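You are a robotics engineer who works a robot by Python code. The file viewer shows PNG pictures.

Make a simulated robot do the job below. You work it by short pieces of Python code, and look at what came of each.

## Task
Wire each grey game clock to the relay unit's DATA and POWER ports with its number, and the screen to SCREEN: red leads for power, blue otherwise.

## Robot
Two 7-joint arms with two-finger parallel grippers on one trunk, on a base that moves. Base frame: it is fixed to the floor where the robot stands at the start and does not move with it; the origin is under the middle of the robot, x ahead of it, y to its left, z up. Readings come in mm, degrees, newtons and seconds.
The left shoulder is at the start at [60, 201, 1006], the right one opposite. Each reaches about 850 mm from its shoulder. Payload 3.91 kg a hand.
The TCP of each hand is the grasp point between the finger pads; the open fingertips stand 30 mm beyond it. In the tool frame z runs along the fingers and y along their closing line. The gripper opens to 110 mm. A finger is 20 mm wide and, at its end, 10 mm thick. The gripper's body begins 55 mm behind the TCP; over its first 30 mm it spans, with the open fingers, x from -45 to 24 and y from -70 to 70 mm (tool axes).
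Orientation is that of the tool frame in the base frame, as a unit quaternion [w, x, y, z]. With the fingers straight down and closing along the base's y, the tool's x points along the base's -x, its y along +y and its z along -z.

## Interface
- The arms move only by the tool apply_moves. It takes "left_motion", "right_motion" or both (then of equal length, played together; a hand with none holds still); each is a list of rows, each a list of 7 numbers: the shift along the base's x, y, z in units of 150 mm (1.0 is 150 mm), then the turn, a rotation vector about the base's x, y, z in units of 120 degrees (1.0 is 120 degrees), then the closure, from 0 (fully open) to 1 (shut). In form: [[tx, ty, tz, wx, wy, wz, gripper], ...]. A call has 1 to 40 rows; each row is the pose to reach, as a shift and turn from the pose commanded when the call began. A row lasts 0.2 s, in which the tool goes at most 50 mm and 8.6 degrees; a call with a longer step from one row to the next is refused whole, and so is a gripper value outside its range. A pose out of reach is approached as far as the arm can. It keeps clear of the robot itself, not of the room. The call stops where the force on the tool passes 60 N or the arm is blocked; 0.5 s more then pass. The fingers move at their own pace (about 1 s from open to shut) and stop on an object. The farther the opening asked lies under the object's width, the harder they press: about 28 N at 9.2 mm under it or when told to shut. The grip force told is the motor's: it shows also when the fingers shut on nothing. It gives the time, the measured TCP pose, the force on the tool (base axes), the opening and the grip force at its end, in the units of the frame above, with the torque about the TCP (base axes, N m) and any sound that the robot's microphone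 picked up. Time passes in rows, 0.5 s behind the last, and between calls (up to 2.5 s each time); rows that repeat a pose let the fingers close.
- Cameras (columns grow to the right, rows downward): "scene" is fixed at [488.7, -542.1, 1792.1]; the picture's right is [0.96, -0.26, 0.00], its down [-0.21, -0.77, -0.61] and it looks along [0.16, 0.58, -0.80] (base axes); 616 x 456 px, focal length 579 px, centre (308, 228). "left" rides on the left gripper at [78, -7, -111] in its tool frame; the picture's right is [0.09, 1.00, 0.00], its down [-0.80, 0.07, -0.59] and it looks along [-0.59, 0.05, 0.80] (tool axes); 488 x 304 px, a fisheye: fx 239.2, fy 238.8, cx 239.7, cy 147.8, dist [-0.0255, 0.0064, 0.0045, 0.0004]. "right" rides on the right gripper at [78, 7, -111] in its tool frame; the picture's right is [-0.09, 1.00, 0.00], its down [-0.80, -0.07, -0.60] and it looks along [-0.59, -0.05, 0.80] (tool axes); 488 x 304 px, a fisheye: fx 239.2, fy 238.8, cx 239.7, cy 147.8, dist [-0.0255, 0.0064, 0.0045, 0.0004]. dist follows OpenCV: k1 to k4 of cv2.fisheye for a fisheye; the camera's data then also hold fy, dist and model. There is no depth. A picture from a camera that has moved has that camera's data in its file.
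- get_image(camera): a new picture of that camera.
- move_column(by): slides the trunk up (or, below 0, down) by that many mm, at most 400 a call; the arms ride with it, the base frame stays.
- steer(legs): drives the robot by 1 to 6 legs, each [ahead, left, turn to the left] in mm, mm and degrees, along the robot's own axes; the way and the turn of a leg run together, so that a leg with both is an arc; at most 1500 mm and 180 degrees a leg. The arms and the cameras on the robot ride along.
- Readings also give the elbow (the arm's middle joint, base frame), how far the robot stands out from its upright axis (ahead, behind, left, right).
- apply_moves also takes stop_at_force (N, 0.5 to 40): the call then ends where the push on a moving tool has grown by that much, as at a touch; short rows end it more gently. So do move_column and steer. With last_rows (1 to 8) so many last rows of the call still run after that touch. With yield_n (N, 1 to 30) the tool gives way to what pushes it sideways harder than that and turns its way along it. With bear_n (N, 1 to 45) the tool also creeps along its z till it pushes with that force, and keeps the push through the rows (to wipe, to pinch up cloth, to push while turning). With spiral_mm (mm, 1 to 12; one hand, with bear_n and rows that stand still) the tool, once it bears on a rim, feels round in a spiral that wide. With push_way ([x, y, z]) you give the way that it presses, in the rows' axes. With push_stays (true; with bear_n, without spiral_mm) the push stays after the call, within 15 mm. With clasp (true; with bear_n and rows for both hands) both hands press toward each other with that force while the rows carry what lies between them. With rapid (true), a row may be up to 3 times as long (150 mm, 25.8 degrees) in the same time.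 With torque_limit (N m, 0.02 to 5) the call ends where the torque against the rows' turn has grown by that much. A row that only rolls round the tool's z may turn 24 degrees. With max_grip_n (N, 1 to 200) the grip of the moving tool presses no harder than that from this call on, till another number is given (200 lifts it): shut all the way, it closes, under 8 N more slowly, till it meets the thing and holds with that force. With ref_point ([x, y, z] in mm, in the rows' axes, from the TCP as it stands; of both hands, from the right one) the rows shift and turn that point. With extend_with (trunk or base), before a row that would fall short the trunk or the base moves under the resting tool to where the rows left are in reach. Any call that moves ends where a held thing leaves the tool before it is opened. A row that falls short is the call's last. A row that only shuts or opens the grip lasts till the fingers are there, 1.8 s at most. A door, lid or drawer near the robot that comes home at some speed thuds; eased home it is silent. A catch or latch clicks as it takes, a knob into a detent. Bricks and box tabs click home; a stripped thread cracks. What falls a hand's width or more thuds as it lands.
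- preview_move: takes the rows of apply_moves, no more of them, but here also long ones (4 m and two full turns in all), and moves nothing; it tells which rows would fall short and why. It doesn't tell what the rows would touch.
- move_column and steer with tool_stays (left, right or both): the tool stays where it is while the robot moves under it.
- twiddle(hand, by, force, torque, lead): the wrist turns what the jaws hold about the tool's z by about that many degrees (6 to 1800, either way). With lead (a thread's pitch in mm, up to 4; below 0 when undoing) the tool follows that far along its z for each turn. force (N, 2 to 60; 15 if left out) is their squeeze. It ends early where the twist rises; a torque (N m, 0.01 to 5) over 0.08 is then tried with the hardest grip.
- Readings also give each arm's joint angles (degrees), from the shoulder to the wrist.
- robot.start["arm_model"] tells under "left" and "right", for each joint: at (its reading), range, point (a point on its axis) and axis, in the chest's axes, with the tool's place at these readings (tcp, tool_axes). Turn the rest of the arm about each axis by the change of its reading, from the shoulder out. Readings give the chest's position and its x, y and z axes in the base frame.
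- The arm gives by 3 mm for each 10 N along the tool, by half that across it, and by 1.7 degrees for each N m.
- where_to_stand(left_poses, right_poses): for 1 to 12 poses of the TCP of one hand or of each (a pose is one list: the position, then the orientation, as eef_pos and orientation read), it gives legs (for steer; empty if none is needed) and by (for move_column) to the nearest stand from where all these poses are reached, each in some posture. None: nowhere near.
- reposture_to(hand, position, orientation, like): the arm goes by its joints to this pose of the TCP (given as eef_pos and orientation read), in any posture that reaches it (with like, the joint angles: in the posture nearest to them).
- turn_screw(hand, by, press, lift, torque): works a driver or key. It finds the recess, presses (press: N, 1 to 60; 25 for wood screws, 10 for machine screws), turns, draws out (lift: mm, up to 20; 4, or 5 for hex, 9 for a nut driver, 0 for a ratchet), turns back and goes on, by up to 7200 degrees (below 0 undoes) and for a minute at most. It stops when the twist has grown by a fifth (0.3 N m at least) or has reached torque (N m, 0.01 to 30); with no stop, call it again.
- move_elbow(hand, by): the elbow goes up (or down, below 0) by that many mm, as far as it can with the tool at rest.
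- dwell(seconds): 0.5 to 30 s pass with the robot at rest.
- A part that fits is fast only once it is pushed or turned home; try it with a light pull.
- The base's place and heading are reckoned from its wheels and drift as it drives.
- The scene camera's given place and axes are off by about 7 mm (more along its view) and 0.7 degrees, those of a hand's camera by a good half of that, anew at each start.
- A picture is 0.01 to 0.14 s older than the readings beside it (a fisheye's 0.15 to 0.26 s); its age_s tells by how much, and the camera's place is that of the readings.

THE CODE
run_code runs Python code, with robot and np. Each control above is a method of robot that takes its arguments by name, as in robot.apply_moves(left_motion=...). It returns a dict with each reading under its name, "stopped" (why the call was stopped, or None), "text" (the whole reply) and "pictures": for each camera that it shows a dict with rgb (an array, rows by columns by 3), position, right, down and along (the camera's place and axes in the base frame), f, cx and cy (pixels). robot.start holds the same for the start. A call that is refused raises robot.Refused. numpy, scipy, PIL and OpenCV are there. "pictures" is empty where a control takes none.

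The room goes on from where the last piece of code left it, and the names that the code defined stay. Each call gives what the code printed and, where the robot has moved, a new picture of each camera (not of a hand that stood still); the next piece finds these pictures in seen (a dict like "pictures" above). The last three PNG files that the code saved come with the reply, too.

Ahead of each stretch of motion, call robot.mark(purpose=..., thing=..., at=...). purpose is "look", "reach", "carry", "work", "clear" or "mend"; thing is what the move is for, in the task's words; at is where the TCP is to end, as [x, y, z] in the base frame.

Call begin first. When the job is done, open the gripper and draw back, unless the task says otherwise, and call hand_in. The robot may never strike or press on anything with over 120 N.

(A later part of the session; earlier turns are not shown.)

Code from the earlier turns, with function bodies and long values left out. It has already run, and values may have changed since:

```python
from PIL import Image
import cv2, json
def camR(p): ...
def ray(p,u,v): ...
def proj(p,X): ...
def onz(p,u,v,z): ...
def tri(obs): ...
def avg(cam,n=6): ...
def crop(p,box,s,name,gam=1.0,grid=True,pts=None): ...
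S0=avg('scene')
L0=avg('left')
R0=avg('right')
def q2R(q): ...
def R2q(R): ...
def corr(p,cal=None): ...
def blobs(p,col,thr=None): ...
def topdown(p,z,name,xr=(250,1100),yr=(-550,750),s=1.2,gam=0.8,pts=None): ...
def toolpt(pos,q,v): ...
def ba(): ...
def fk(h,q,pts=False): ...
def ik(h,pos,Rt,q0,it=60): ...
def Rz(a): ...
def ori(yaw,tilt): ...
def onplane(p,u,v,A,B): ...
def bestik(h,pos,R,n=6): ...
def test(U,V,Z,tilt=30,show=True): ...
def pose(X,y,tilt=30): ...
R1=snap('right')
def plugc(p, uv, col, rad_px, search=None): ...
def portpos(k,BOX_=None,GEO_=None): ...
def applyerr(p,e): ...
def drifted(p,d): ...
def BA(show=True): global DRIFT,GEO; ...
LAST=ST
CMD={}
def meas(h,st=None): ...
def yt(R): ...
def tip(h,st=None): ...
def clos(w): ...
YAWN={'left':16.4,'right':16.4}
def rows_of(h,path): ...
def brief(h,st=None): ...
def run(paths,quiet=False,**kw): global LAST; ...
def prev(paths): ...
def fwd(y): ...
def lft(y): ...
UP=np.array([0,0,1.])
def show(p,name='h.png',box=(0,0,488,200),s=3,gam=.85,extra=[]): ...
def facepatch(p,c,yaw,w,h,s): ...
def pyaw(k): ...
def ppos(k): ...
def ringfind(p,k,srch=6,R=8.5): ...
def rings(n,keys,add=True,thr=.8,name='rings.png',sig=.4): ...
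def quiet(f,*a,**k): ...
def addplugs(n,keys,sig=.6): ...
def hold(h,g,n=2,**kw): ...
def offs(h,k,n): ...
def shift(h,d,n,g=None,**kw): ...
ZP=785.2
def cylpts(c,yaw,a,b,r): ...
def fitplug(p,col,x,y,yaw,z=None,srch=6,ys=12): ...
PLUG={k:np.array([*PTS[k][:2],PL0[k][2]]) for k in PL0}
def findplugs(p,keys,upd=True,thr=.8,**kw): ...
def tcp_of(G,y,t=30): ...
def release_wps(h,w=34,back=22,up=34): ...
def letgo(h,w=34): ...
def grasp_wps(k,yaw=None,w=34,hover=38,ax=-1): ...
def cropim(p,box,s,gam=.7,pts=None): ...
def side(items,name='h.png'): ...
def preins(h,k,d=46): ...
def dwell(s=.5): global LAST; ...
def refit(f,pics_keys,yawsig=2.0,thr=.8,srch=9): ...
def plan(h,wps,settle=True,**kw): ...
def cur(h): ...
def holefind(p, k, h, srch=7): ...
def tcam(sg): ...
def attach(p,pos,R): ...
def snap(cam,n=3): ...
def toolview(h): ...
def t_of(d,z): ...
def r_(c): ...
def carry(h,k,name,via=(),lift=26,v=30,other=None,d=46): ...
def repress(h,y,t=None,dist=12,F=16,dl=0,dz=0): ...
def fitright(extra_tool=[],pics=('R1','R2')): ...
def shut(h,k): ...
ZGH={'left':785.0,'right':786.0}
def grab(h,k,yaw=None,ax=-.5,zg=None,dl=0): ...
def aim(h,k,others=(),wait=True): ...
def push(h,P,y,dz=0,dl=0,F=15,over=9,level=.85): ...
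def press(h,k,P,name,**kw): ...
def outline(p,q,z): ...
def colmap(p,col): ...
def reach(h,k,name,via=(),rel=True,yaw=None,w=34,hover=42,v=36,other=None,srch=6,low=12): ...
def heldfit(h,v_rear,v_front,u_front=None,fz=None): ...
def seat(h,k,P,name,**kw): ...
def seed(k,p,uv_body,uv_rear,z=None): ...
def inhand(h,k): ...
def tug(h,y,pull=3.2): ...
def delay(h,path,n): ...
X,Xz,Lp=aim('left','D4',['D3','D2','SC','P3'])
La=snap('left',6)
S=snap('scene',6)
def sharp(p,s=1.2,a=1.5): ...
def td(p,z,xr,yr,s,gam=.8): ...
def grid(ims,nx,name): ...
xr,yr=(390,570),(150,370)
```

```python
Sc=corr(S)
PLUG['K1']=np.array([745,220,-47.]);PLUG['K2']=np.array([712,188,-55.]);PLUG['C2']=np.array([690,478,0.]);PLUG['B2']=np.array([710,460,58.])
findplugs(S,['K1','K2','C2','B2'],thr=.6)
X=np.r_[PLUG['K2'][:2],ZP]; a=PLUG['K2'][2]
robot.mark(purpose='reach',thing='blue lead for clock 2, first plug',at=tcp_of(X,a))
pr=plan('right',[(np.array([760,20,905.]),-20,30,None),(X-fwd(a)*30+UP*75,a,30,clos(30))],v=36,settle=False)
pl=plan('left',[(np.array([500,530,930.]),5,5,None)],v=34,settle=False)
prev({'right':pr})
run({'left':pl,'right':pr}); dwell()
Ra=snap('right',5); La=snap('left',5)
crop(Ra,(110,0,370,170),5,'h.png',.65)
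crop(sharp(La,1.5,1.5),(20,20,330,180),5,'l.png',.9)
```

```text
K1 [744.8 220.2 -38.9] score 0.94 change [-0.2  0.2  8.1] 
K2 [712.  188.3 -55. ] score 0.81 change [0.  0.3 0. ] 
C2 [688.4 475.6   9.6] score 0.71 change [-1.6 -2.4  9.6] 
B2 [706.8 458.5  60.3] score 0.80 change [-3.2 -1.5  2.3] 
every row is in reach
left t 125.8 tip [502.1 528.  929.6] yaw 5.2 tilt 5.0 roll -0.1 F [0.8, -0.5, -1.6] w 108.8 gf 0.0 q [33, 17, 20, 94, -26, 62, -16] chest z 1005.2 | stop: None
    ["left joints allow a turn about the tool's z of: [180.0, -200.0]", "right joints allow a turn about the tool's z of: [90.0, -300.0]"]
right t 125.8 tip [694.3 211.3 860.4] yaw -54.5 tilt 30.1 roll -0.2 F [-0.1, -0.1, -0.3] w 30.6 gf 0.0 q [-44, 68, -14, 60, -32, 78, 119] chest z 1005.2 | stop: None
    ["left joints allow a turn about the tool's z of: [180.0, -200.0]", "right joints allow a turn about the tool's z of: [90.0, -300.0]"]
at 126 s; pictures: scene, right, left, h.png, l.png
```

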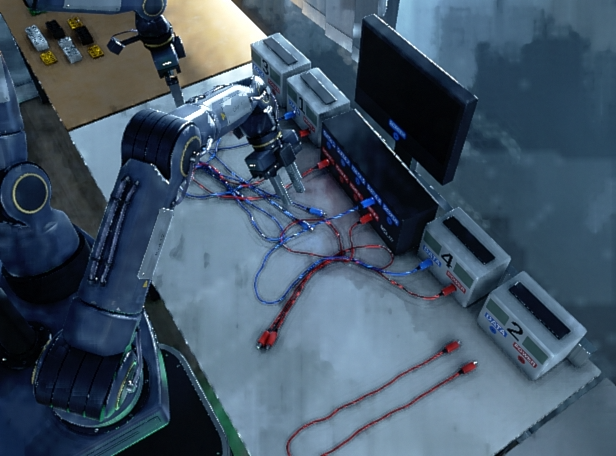

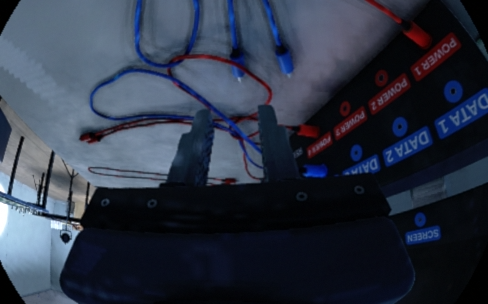

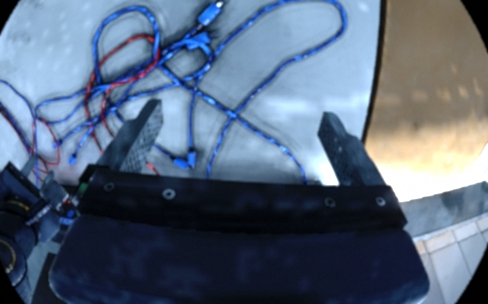

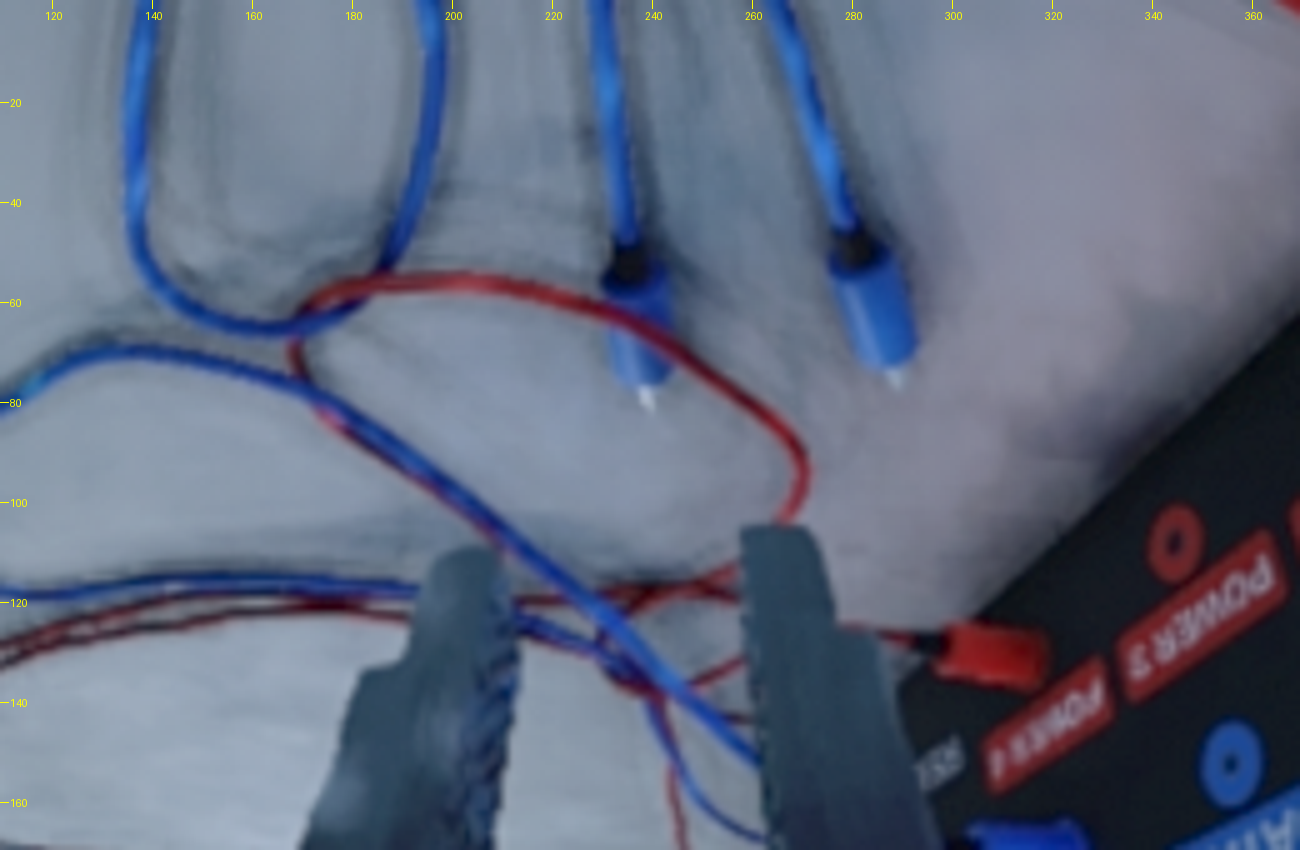

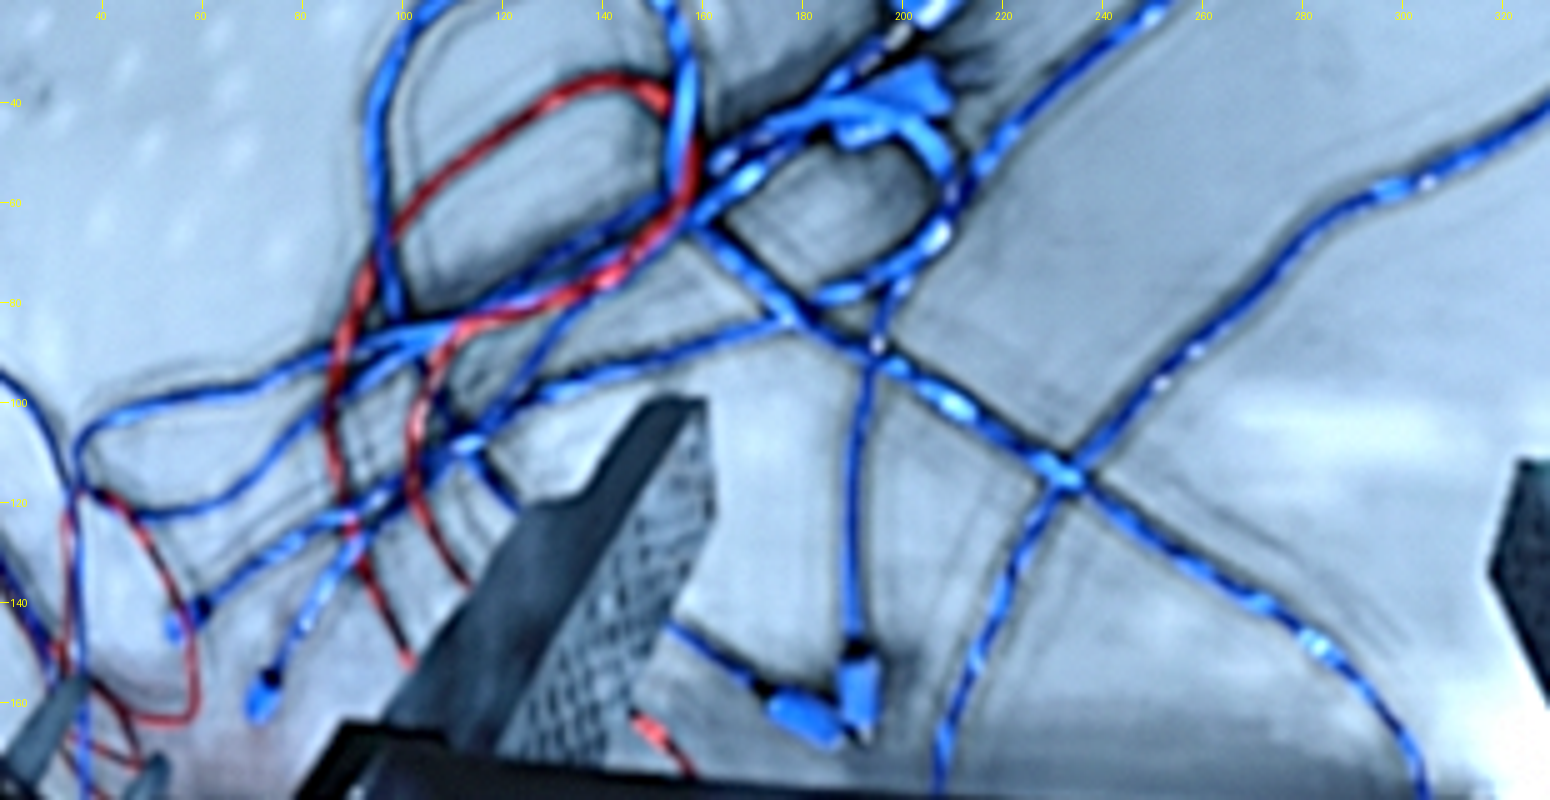

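```python
q,s=fitplug(Ra,'b',*PLUG['K2'],z=786.3); print(q,s); findplugs(Ra,['K1'],z=786.3,upd=False)
pc=corr(Ra); r_=onz(pc,235.7,56,786.5); f_=onz(pc,238.3,76.8,792.3); print(r_,f_,np.degrees(np.arctan2(*(f_-r_)[1::-1])))
PLUG['K2']=np.r_[((r_+f_)/2)[:2],-55.5]; print(PLUG['K2'])
x,y_,a=PLUG['K2']; G=np.array([x,y_,ZGH['right']])
run({'right':plan('right',[(G-fwd(a)*40+UP*25,a,30,clos(24)),(G-fwd(a)*33+UP*6,a,30,None),(G-fwd(a)*20+UP*2.5,a,30,None),(G-fwd(a)*2+UP*2,a,30,None)],v=13,settle=False)}); dwell()
Ra=snap('right'); findplugs(Ra,['K2'],z=786.3,thr=.6)
side([(Ra,(150,50,320,180),5,outline(Ra,PLUG['K2'],786.3))])
```

```text
[707.88623243 194.79862448 -54.92788717] 0.3430441915988922
K1 [743.1 221.1 -38.4] score 0.85 change [-1.6  0.9  0.4] 
[701.87745132 202.15455767 786.5       ] [715.49693857 183.43817238 792.3       ] -53.95747126412398
[708.68719494 192.79636503 -55.5       ]
right t 128.5 tip [707.9 196.6 787.8] yaw -55.6 tilt 30.1 roll 0.1 F [0.6, -0.2, 0.3] w 24.5 gf 0.0 q [-40, 74, -15, 62, -33, 69, 122] chest z 1005.6 | stop: None
    ["right joints allow a turn about the tool's z of: [90.0, -310.0]"]
K2 [708.1 195.5 -53.8] score 0.67 change [-0.6  2.7  1.7]
at 129 s; pictures: scene, right, h.png
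```

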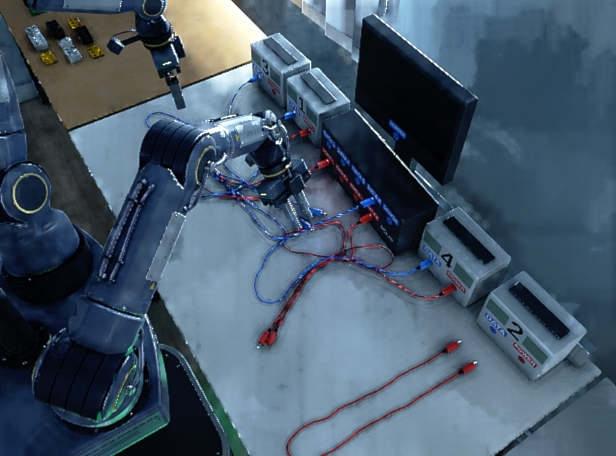

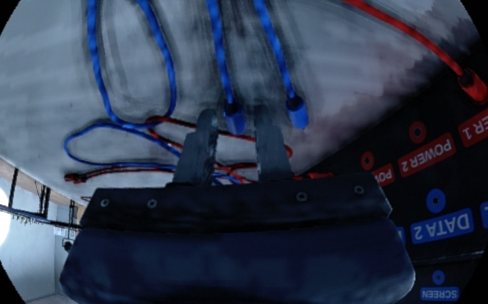

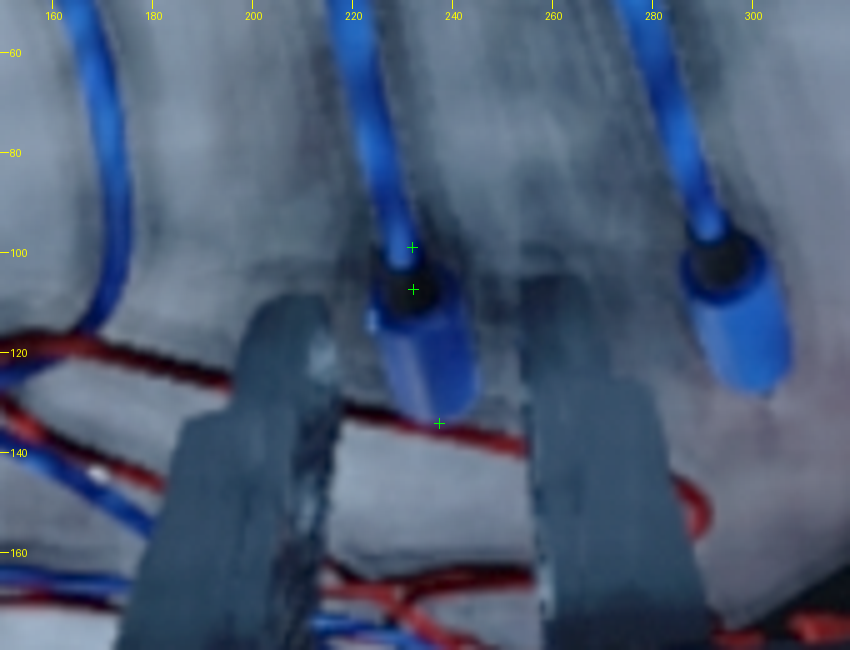

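```python
Rg=grab('right','K2',ax=0)
T=tip('right'); a=YAWN['right']; G,y=preins('right','c2D')
robot.mark(purpose='carry',thing='blue lead to clock 2 DATA',at=tcp_of(G+fwd(y)*33,y))
run({'right':plan('right',[(T-fwd(a)*22+UP*4,a,30,None),(T-fwd(a)*26+UP*50,a,30,None),(np.array([700,130,885.]),-48,30,None),(np.array([740,30,885.]),-35,30,None)],v=22,settle=False)})
S=snap('scene',5); La=snap('left')
crop(S,(130,100,430,370),4,'s.png',.75)
```

```text
right t 130.4 tip [708.7 194.1 786.1] yaw -53.8 tilt 30.1 roll -0.1 F [0.0, 0.5, 1.6] w 11.5 gf 28.2 q [-40, 74, -15, 63, -34, 68, 121] chest z 1005.6 | stop: None
    ["right joints allow a turn about the tool's z of: [90.0, -300.0]"]
held K2 ax -0.9 lat 0.3 dz -0.2 dyaw 0.9 score 0.70
right t 133.6 tip [740.7  27.6 886.2] yaw -35.0 tilt 29.7 roll -0.1 F [0.7, -0.1, -0.2] w 11.5 gf 28.6 q [-34, 41, -19, 96, -47, 50, 101] chest z 1007.1 | stop: None
    ["right joints allow a turn about the tool's z of: [150.0, -280.0]"]
at 134 s; pictures: scene, right, s.png
```

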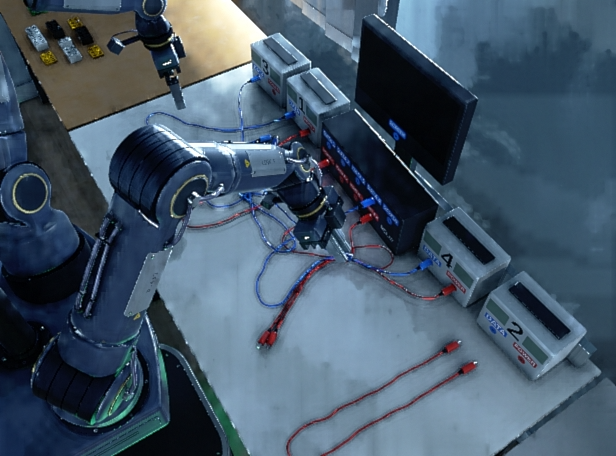

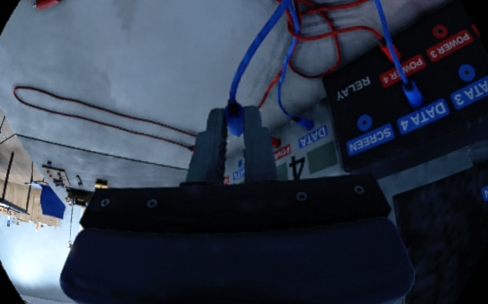

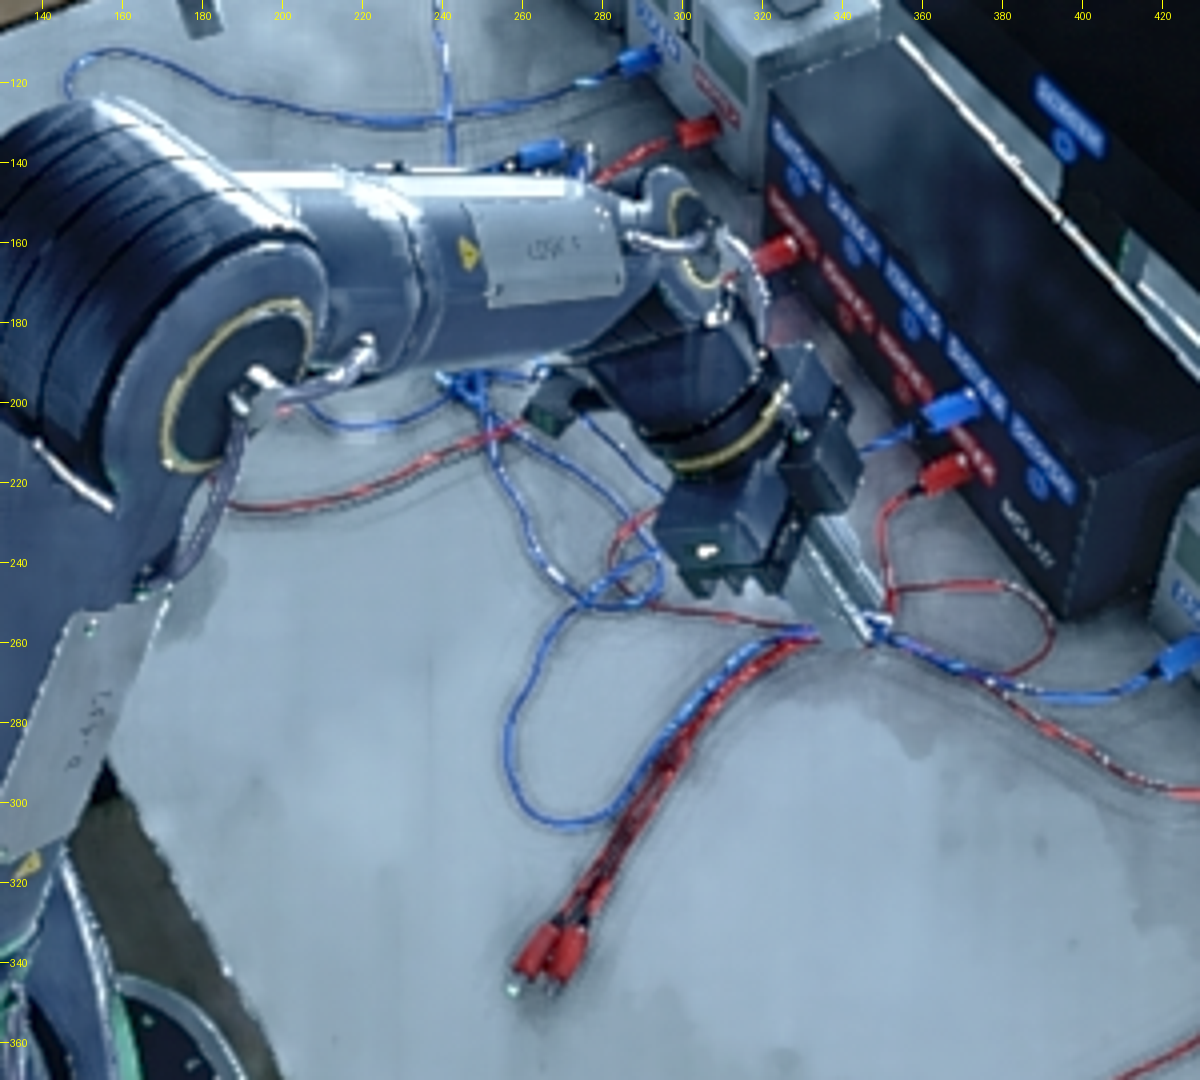

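```python
La=snap('left',6)
crop(sharp(La,1.5,1.5),(0,0,330,190),5,'l.png',.9)
```

```text
at 134 s; pictures: l.png
```

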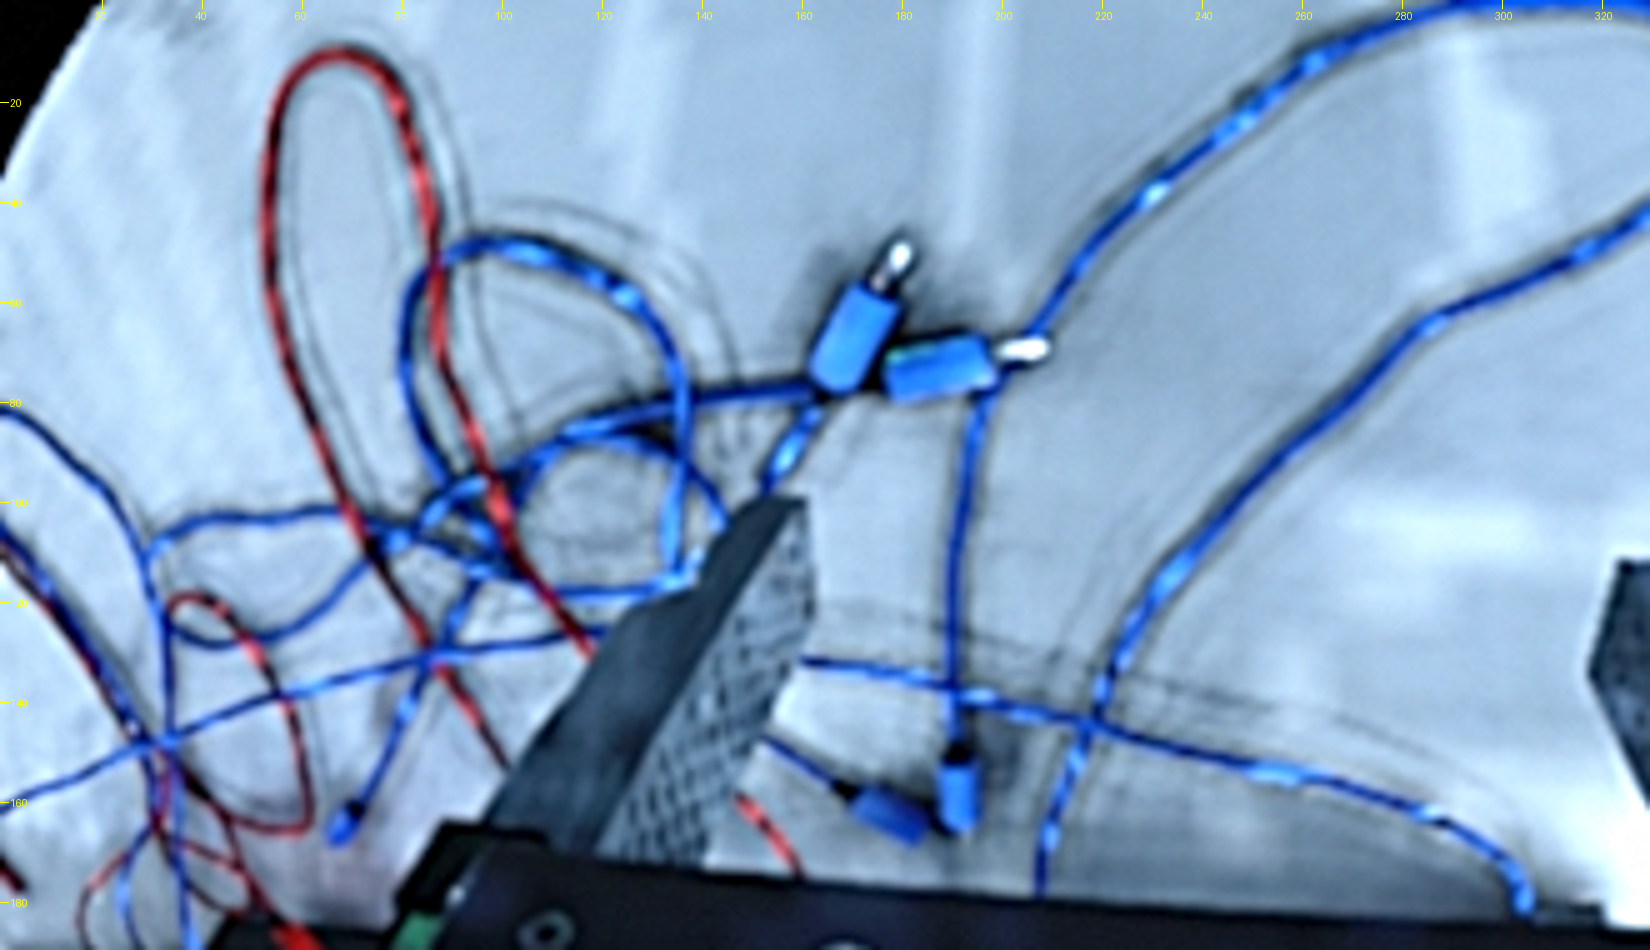

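```python
findplugs(La,['K1'],srch=12,thr=.6)
X=np.r_[PLUG['K1'][:2],ZP]; a=-36
robot.mark(purpose='reach',thing='blue lead of clock 2, second plug',at=tcp_of(X,a))
pl=plan('left',[(np.array([620,380,925.]),-15,18,clos(60)),(X-fwd(a)*25+UP*65,a,30,clos(32))],v=34,settle=False)
pr=plan('right',[(np.array([790,-35,862.]),-22,30,None)],v=10,w=2,settle=False)
run({'left':pl,'right':pr}); dwell()
La=snap('left',5); findplugs(La,['K1'],srch=20,ys=24,thr=.6)
crop(La,(60,0,420,180),4,'l.png',.8,pts=outline(La,PLUG['K1'],ZP))
```

```text
K1 [761.7 206.5 -42.8] score 0.87 change [ 17.  -13.6  -3.9] 
left t 137.6 tip [740.9 218.6 852.2] yaw -35.9 tilt 30.1 roll 0.1 F [0.9, -0.9, -0.1] w 31.6 gf 0.1 q [6, 50, 28, 87, -40, 33, -15] chest z 1006.0 | stop: None
    ["left joints allow a turn about the tool's z of: [170.0, -260.0]", "right joints allow a turn about the tool's z of: [180.0, -270.0]"]
right t 137.6 tip [789.7 -33.1 859.7] yaw -22.3 tilt 30.0 roll 0.2 F [0.2, 1.1, -0.6] w 11.5 gf 28.1 q [-22, 39, -19, 99, -55, 35, 87] chest z 1006.0 | stop: None
    ["left joints allow a turn about the tool's z of: [170.0, -260.0]", "right joints allow a turn about the tool's z of: [180.0, -270.0]"]
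K1 [783.8 186.4 -32.5] score 0.85 change [ 22.1 -20.1  10.3]
at 138 s; pictures: scene, right, left, l.png
```

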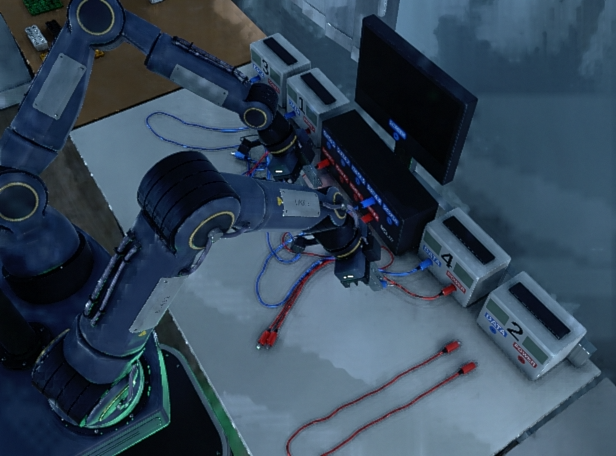

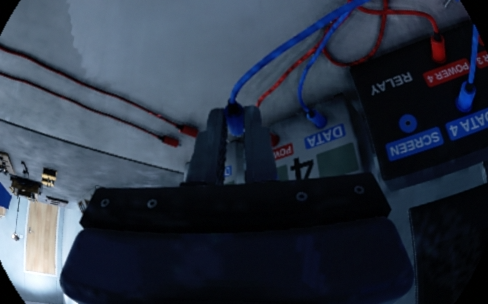

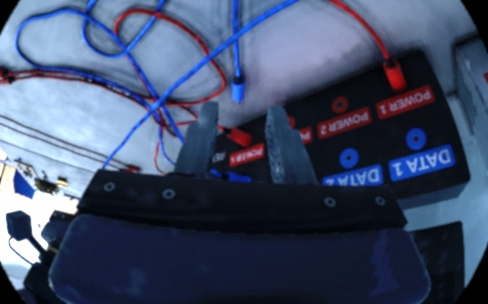

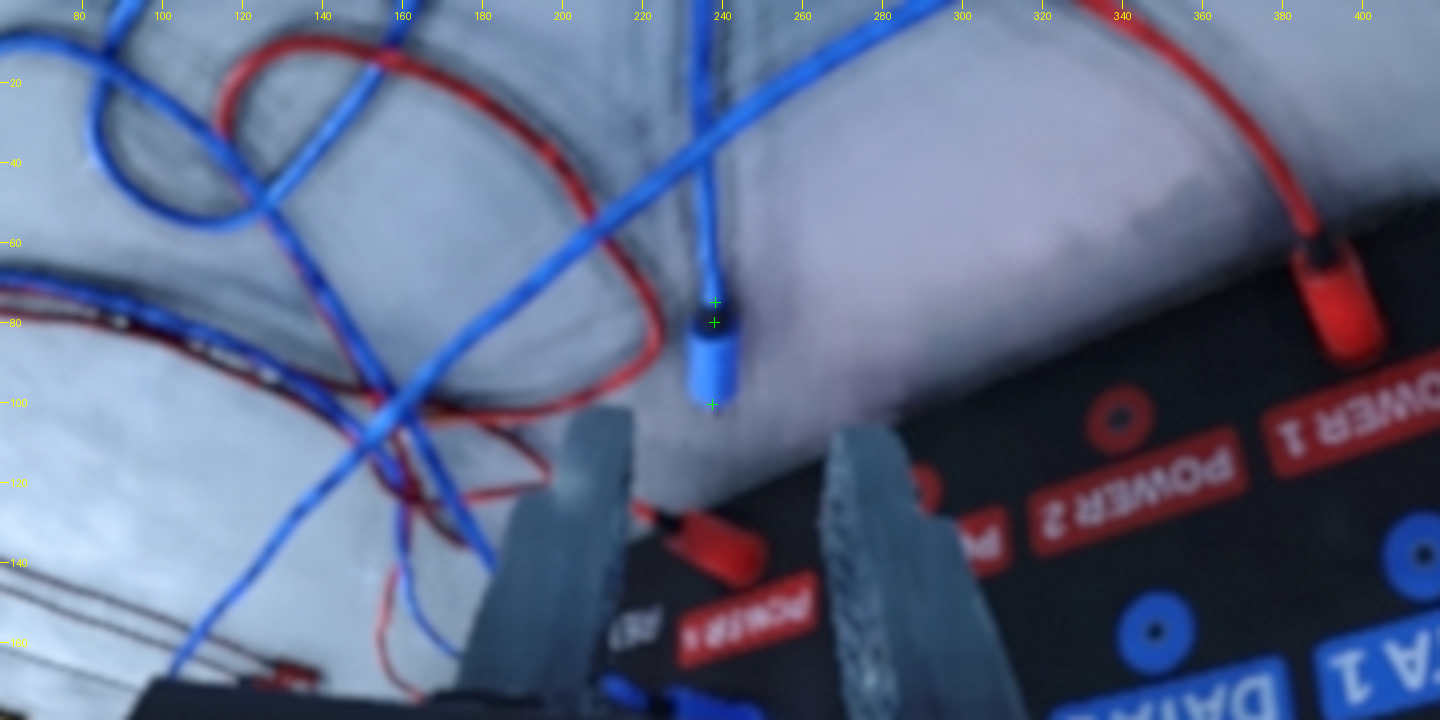

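```python
x,y_,_=PLUG['K1']; a=-24; G=np.array([x,y_,ZGH['left']])
run({'left':plan('left',[(G-fwd(-32)*27+lft(a)*4.5+UP*28,a,30,clos(26)),(G-fwd(-32)*22+lft(a)*4.5+UP*6,a,30,None),(G-fwd(a)*2+lft(a)*4.5+UP*1.5,a,30,None)],v=13,w=4,settle=False)}); dwell()
La=snap('left'); findplugs(La,['K1'],thr=.6)
side([(La,(150,40,320,170),5,outline(La,PLUG['K1'],ZP))])
```

```text
left t 140.4 tip [783.8 192.4 788. ] yaw -24.4 tilt 30.0 roll -0.3 F [-2.3, 1.9, 6.2] w 26.6 gf 0.0 q [-6, 60, 15, 80, -43, 24, 4] chest z 1006.1 | stop: None
    ["left joints allow a turn about the tool's z of: [190.0, -240.0]"]
K1 [782.8 187.6 -32.1] score 0.84 change [-1.   1.2  0.4]
at 141 s; pictures: scene, left, h.png
```

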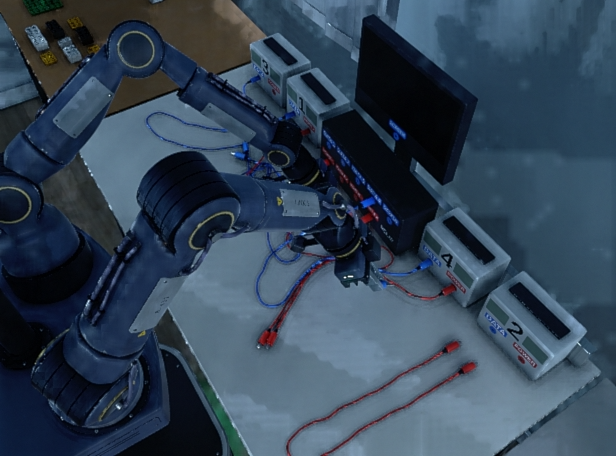

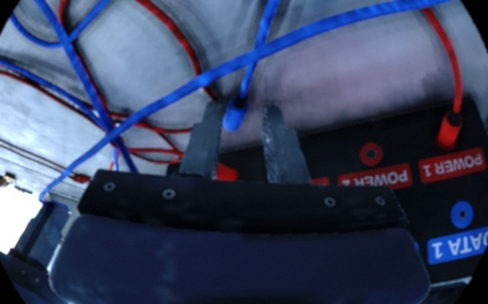

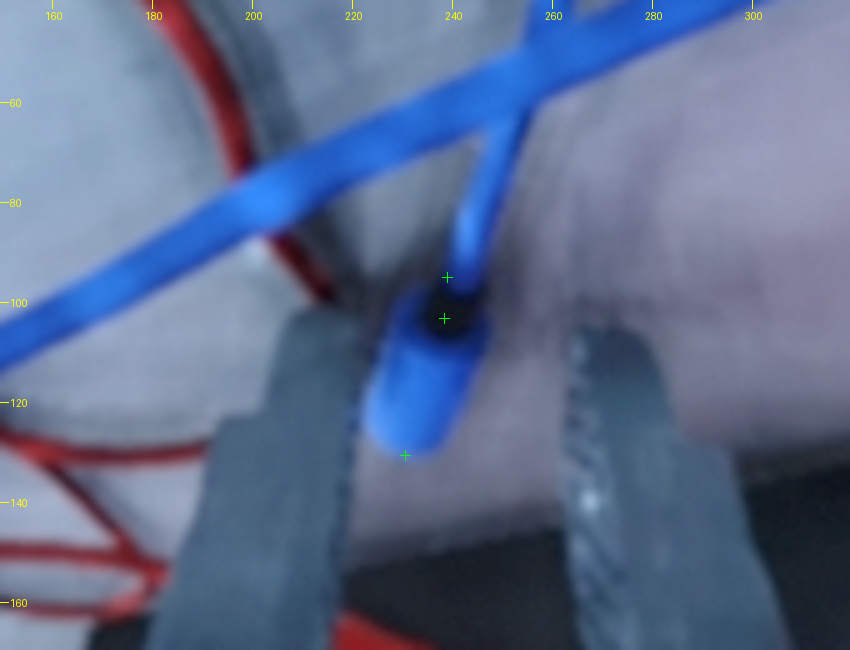

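```python
T=tip('left'); a=-21; T[2]=ZGH['left']
robot.mark(purpose='mend',thing='finger off the red cord, onto the blue plug',at=tcp_of(T+lft(a)*9,a))
CMD['left']=(meas('left')[0]-UP*1.25,meas('left')[1])
run({'left':plan('left',[(T+UP*7.5-fwd(a)*1,-24,30,None),(T+lft(a)*9+UP*7-fwd(a)*2,a,30,None),(T+lft(a)*9.5-fwd(a)*2+UP*.8,a,30,None)],v=4,w=2,settle=False)}); dwell()
La=snap('left'); findplugs(La,['K1'],thr=.6,srch=9); print(tip('left'),LAST['left_wrist_force'])
side([(La,(150,40,320,170),4,outline(La,PLUG['K1'],ZP))])
```

```text
left t 142.5 tip [787.  199.3 786.8] yaw -21.1 tilt 30.4 roll -0.5 F [-0.4, -1.2, 7.5] w 27.1 gf 1.0 q [-7, 60, 13, 80, -44, 23, 8] chest z 1005.9 | stop: None
    ["left joints allow a turn about the tool's z of: [190.0, -240.0]"]
K1 [786.5 192.2 -29.6] score 0.84 change [3.8 4.6 2.5] 
[787.04136904 200.33474746 787.63450303] [-1.4, -2.0, 7.6]
at 143 s; pictures: scene, left, h.png
```

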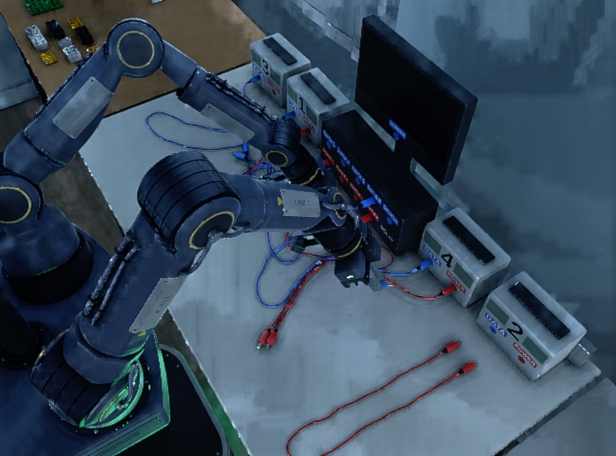

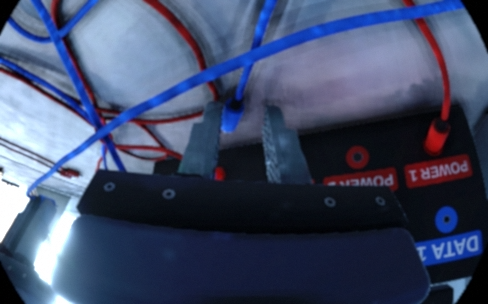

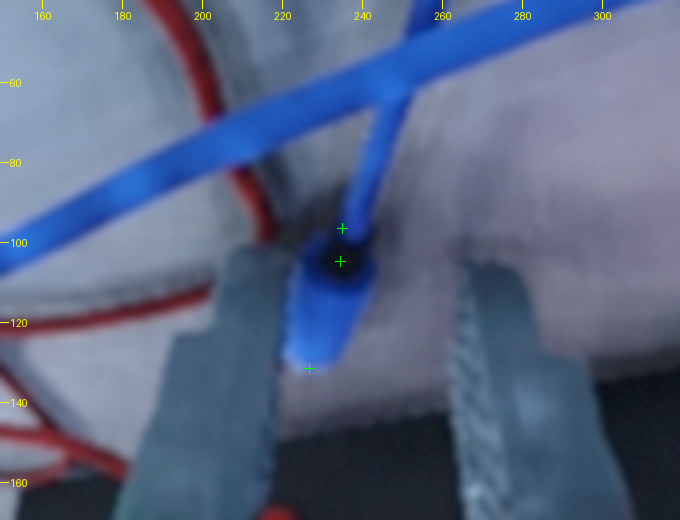

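```python
T=tip('left')
shift('left',UP*21+lft(-21)*1.5,3); CMD.pop('left',None); dwell()
La=snap('left'); findplugs(La,['K1'],thr=.6,srch=9); print(tip('left'),LAST['left_wrist_force'])
side([(La,(150,40,320,170),5,outline(La,PLUG['K1'],ZP))])
```

```text
left t 144.6 tip [786.9 204.6 805.4] yaw -20.8 tilt 30.1 roll 0.1 F [0.0, 0.1, -0.3] w 27.0 gf 0.0 q [-7, 58, 14, 80, -43, 25, 7] chest z 1006.1 | stop: None
    ["left joints allow a turn about the tool's z of: [190.0, -240.0]"]
K1 [787.5 194.  -27.3] score 0.86 change [1.  1.8 2.3] 
[786.68155918 204.43929244 805.51044107] [-0.4, 0.4, -0.5]
at 145 s; pictures: scene, left, h.png
```

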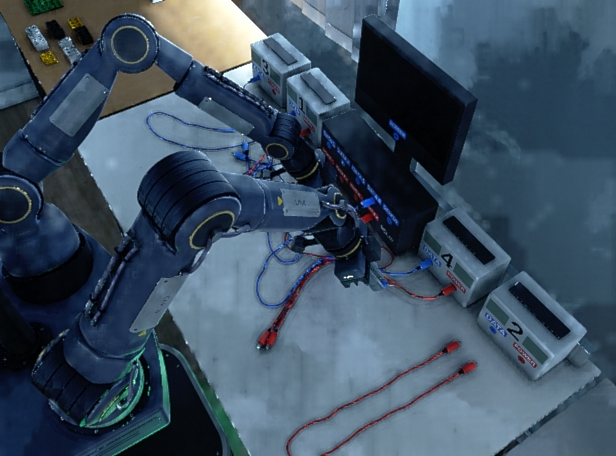

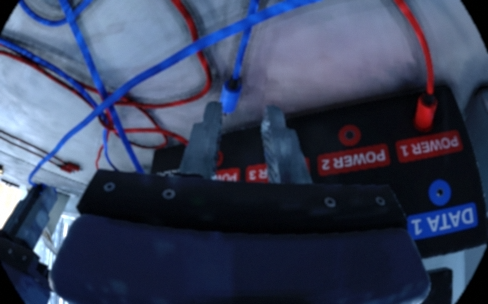

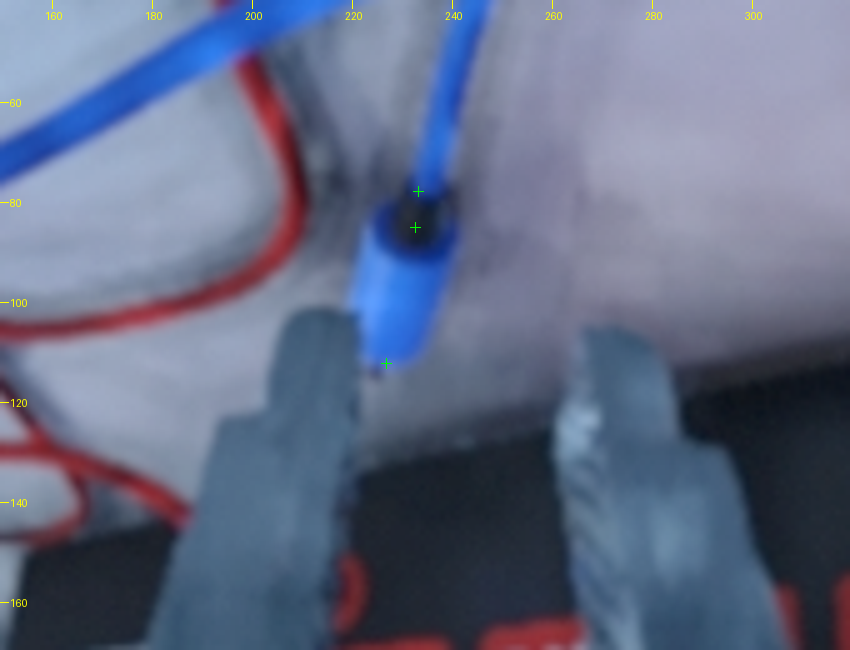

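```python
x,y_,_=PLUG['K1']; a=-24; G=np.array([x,y_,ZGH['left']])+lft(a)*5.2+fwd(a)*.5
robot.mark(purpose='reach',thing='blue lead of clock 2, second plug',at=tcp_of(G,a))
run({'left':plan('left',[(G+UP*12,a,30,None),(G,a,30,None)],v=6,w=2,settle=False)})
Fz=LAST['left_wrist_force'][2]
if Fz<4 and tip('left')[2]<786.5:
    p,R=cur('left'); run({'left':[(p-lft(a)*2,R,clos(20),YAWN['left']),(p-lft(a)*3,R,1.0,YAWN['left']),(p-lft(a)*3,R,1.0,YAWN['left'])]})
    Lg=inhand('left','K1')
La=snap('left'); side([(La,(170,60,310,170),4)])
```

```text
left t 146.6 tip [789.1 197.9 787.3] yaw -23.9 tilt 30.1 roll -0.0 F [-1.3, 1.1, 6.0] w 26.6 gf 0.2 q [-5, 60, 15, 79, -43, 25, 3] chest z 1006.3 | stop: None
    ["left joints allow a turn about the tool's z of: [190.0, -240.0]"]
at 147 s; pictures: scene, left, h.png
```

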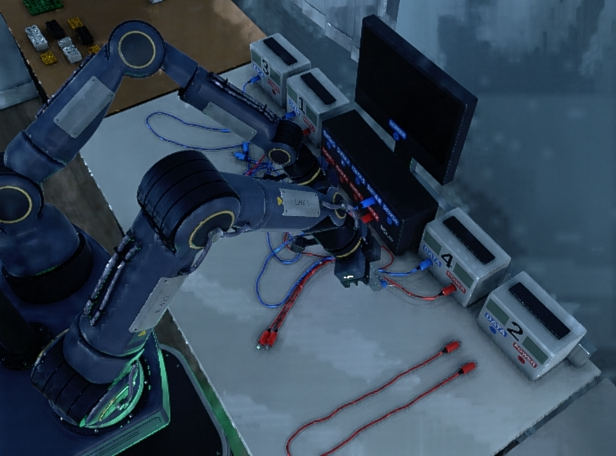

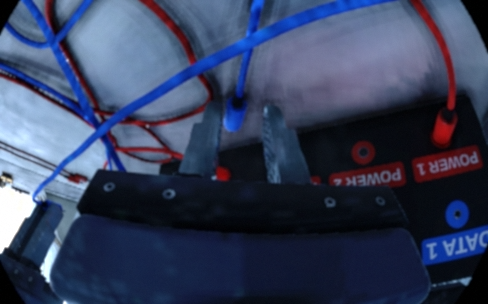

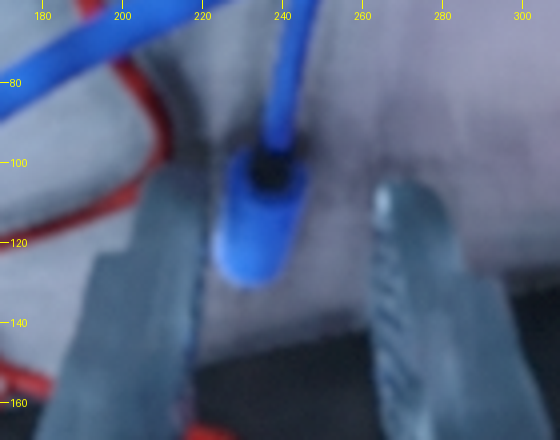

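```python
dwell(); F=np.array(LAST['left_wrist_force']); M=np.array(LAST['left_wrist_torque']); p,R=meas('left')
print(F,M,'tool axes',R.T@F,R.T@M)
r0=np.cross(F,M)/(F@F)*1000; f=F/np.linalg.norm(F)
for s in(-30,0,50,100,150): print((p+r0+f*s).round(0),(R.T@(r0+f*s)).round(0))
print(LAST['right_wrist_force'],LAST['left_elbow'],tip('left'))
La=snap('left'); crop(La,(0,0,488,304),3,'l.png',.6)
```

```text
[-0.6  1.4  5.3] [-0.1  -0.01 -0.04] tool axes [-1.69237438  1.03430512 -5.14549141] [ 0.0956595  -0.04964836 -0.00918148]
[779. 178. 789.] [  0. -22.  28.]
[775. 186. 818.] [ -9. -17.  -0.]
[770. 199. 866.] [-24.  -7. -47.]
[764. 211. 914.] [-39.   2. -94.]
[759. 224. 962.] [ -55.   11. -140.]
[-0.8, 0.8, 0.1] [450.7, 353.2, 1171.5] [789.14751738 197.9929909  787.24407186]
at 147 s; pictures: scene, l.png
```

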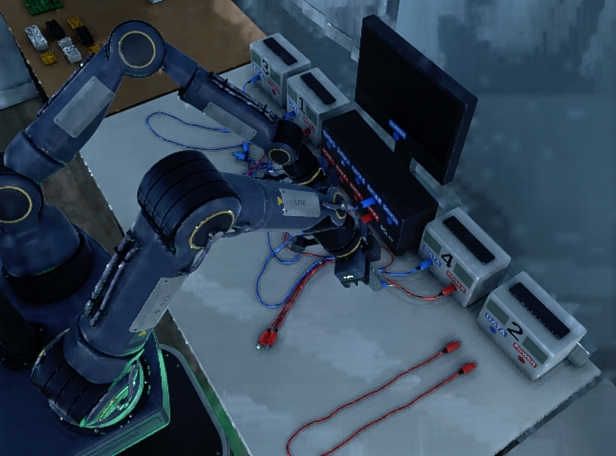

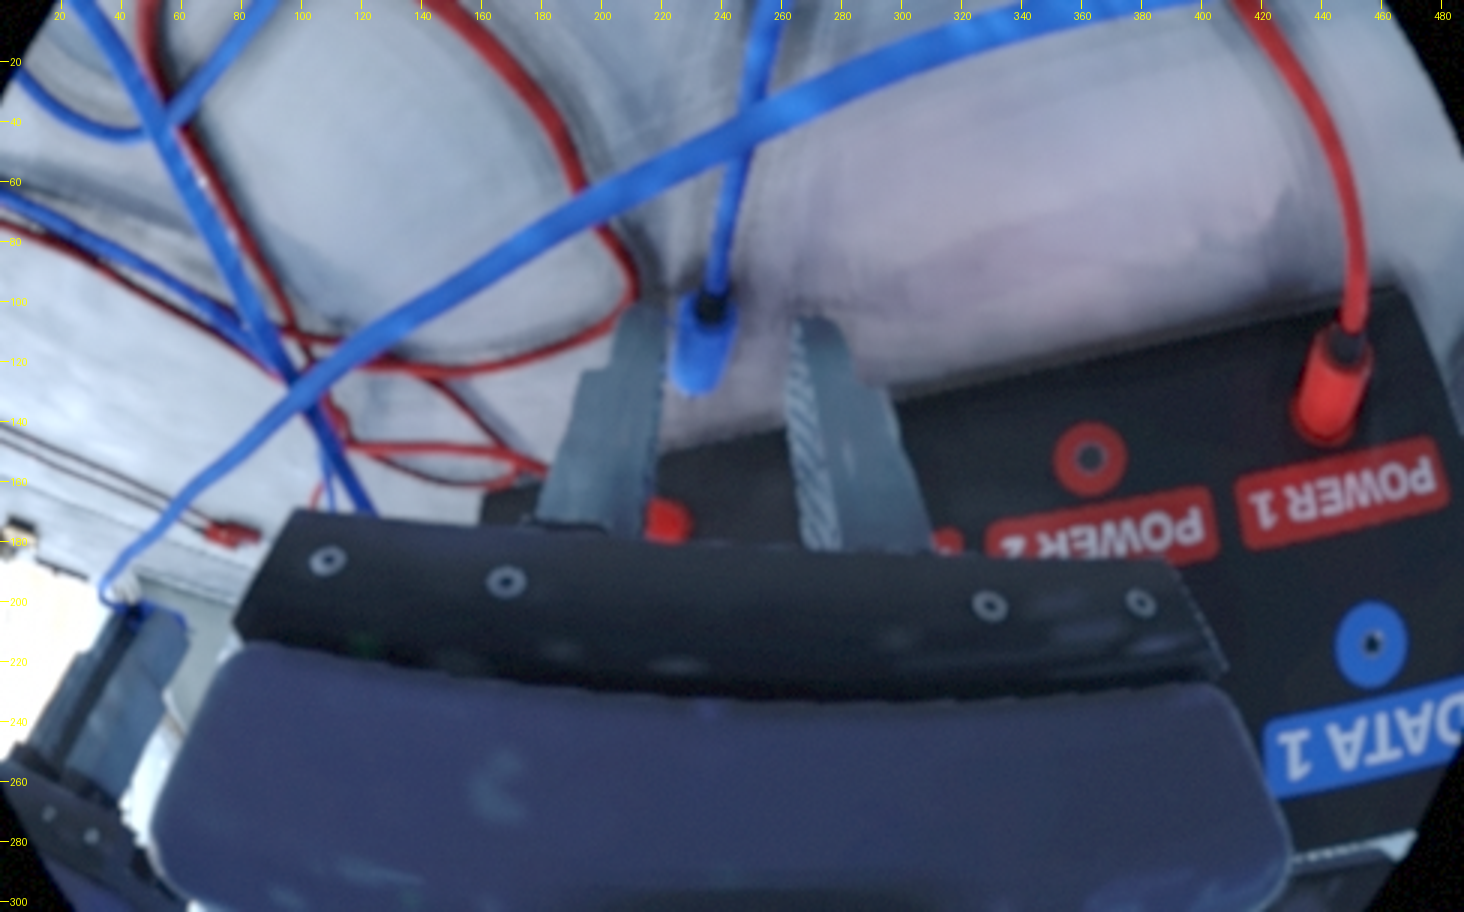

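```python
robot.mark(purpose='mend',thing='finger off the red cord, onto the blue plug',at=tcp_of(tip('left')-UP*2,a))
p,R=meas('left'); CMD['left']=(p,R); y=YAWN['left']; l=lft(a)
path=[(p+UP*8,R,clos(26.6),y),(p+UP*9+l*1,R,clos(17),y),(p+UP*9+l*1,R,clos(17),y),(p+UP*9+l*1,R,clos(17),y),(p+UP*4+l*1,R,clos(17),y),(p+UP*.3+l*1,R,clos(17),y)]
run({'left':path}); CMD.pop('left',None)
La=snap('left'); side([(La,(170,60,310,170),4)])
```

```text
left t 148.7 tip [791.1 199.4 785.5] yaw -23.9 tilt 30.1 roll -0.0 F [-1.1, 0.1, 1.4] w 16.4 gf 0.0 q [-5, 61, 15, 78, -43, 25, 3] chest z 1006.2 | stop: None
    ["left joints allow a turn about the tool's z of: [190.0, -240.0]"]
at 149 s; pictures: scene, left, h.png
```

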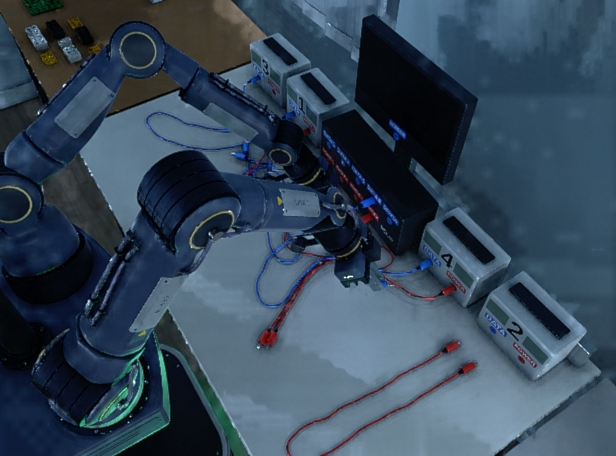

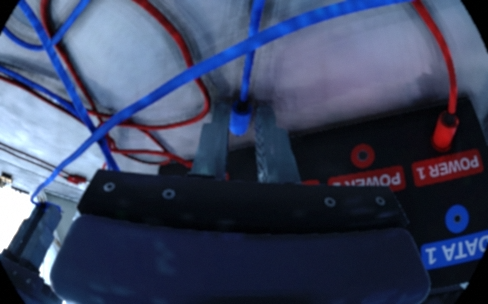

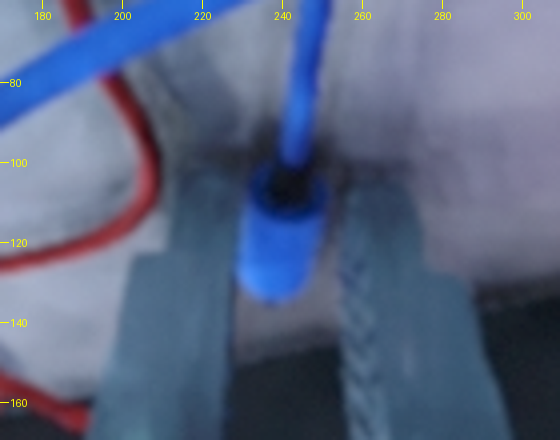

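```python
hold('left',1.0,1); Lg=inhand('left','K1')
T=tip('left'); a=YAWN['left']; PARK=np.array([772,-112,ZGH['right']+2.5]); WAIT=np.array([700,478,885.])
robot.mark(purpose='carry',thing='blue lead of clock 2, out of the way of the POWER ports',at=tcp_of(PARK,-24))
pr=plan('right',[(PARK+UP*35+[3,18,0],-24,30,None),(PARK,-24,30,None)],v=14,settle=False)
pl=plan('left',[(T-fwd(a)*14+UP*30,a+2,30,None),(np.array([735,300,875.]),-8,30,None),(WAIT,5,30,None)],v=26,settle=False)
print(len(pr),len(pl))
run({'left':pl,'right':pr})
S=snap('scene',5); crop(S,(130,90,430,370),4,'s.png',.75)
```

```text
left t 149.5 tip [790.8 199.3 785.5] yaw -23.9 tilt 30.1 roll -0.0 F [0.3, 1.4, 2.7] w 11.8 gf 27.7 q [-5, 61, 15, 79, -43, 24, 3] chest z 1006.2 | stop: None
    ["left joints allow a turn about the tool's z of: [190.0, -240.0]"]
held K1 ax 2.6 lat 0.1 dz -1.1 dyaw 0.7 score 0.84
10 15
left t 153.5 tip [700.6 477.2 882.2] yaw 5.1 tilt 29.7 roll 0.4 F [-0.4, 0.7, 0.1] w 11.8 gf 28.0 q [18, 36, 15, 88, -34, 30, 1] chest z 1005.9 | stop: None
    ["left joints allow a turn about the tool's z of: [190.0, -240.0]", "right joints allow a turn about the tool's z of: [200.0, -280.0]"]
right t 153.5 tip [ 771.5 -111.8  788.9] yaw -23.5 tilt 30.2 roll -0.2 F [-1.2, 2.1, -0.4] w 11.5 gf 28.0 q [-21, 44, -34, 109, -70, 16, 102] chest z 1005.9 | stop: None
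    ["left joints allow a turn about the tool's z of: [190.0, -240.0]", "right joints allow a turn about the tool's z of: [200.0, -280.0]"]
at 154 s; pictures: scene, right, left, s.png
```

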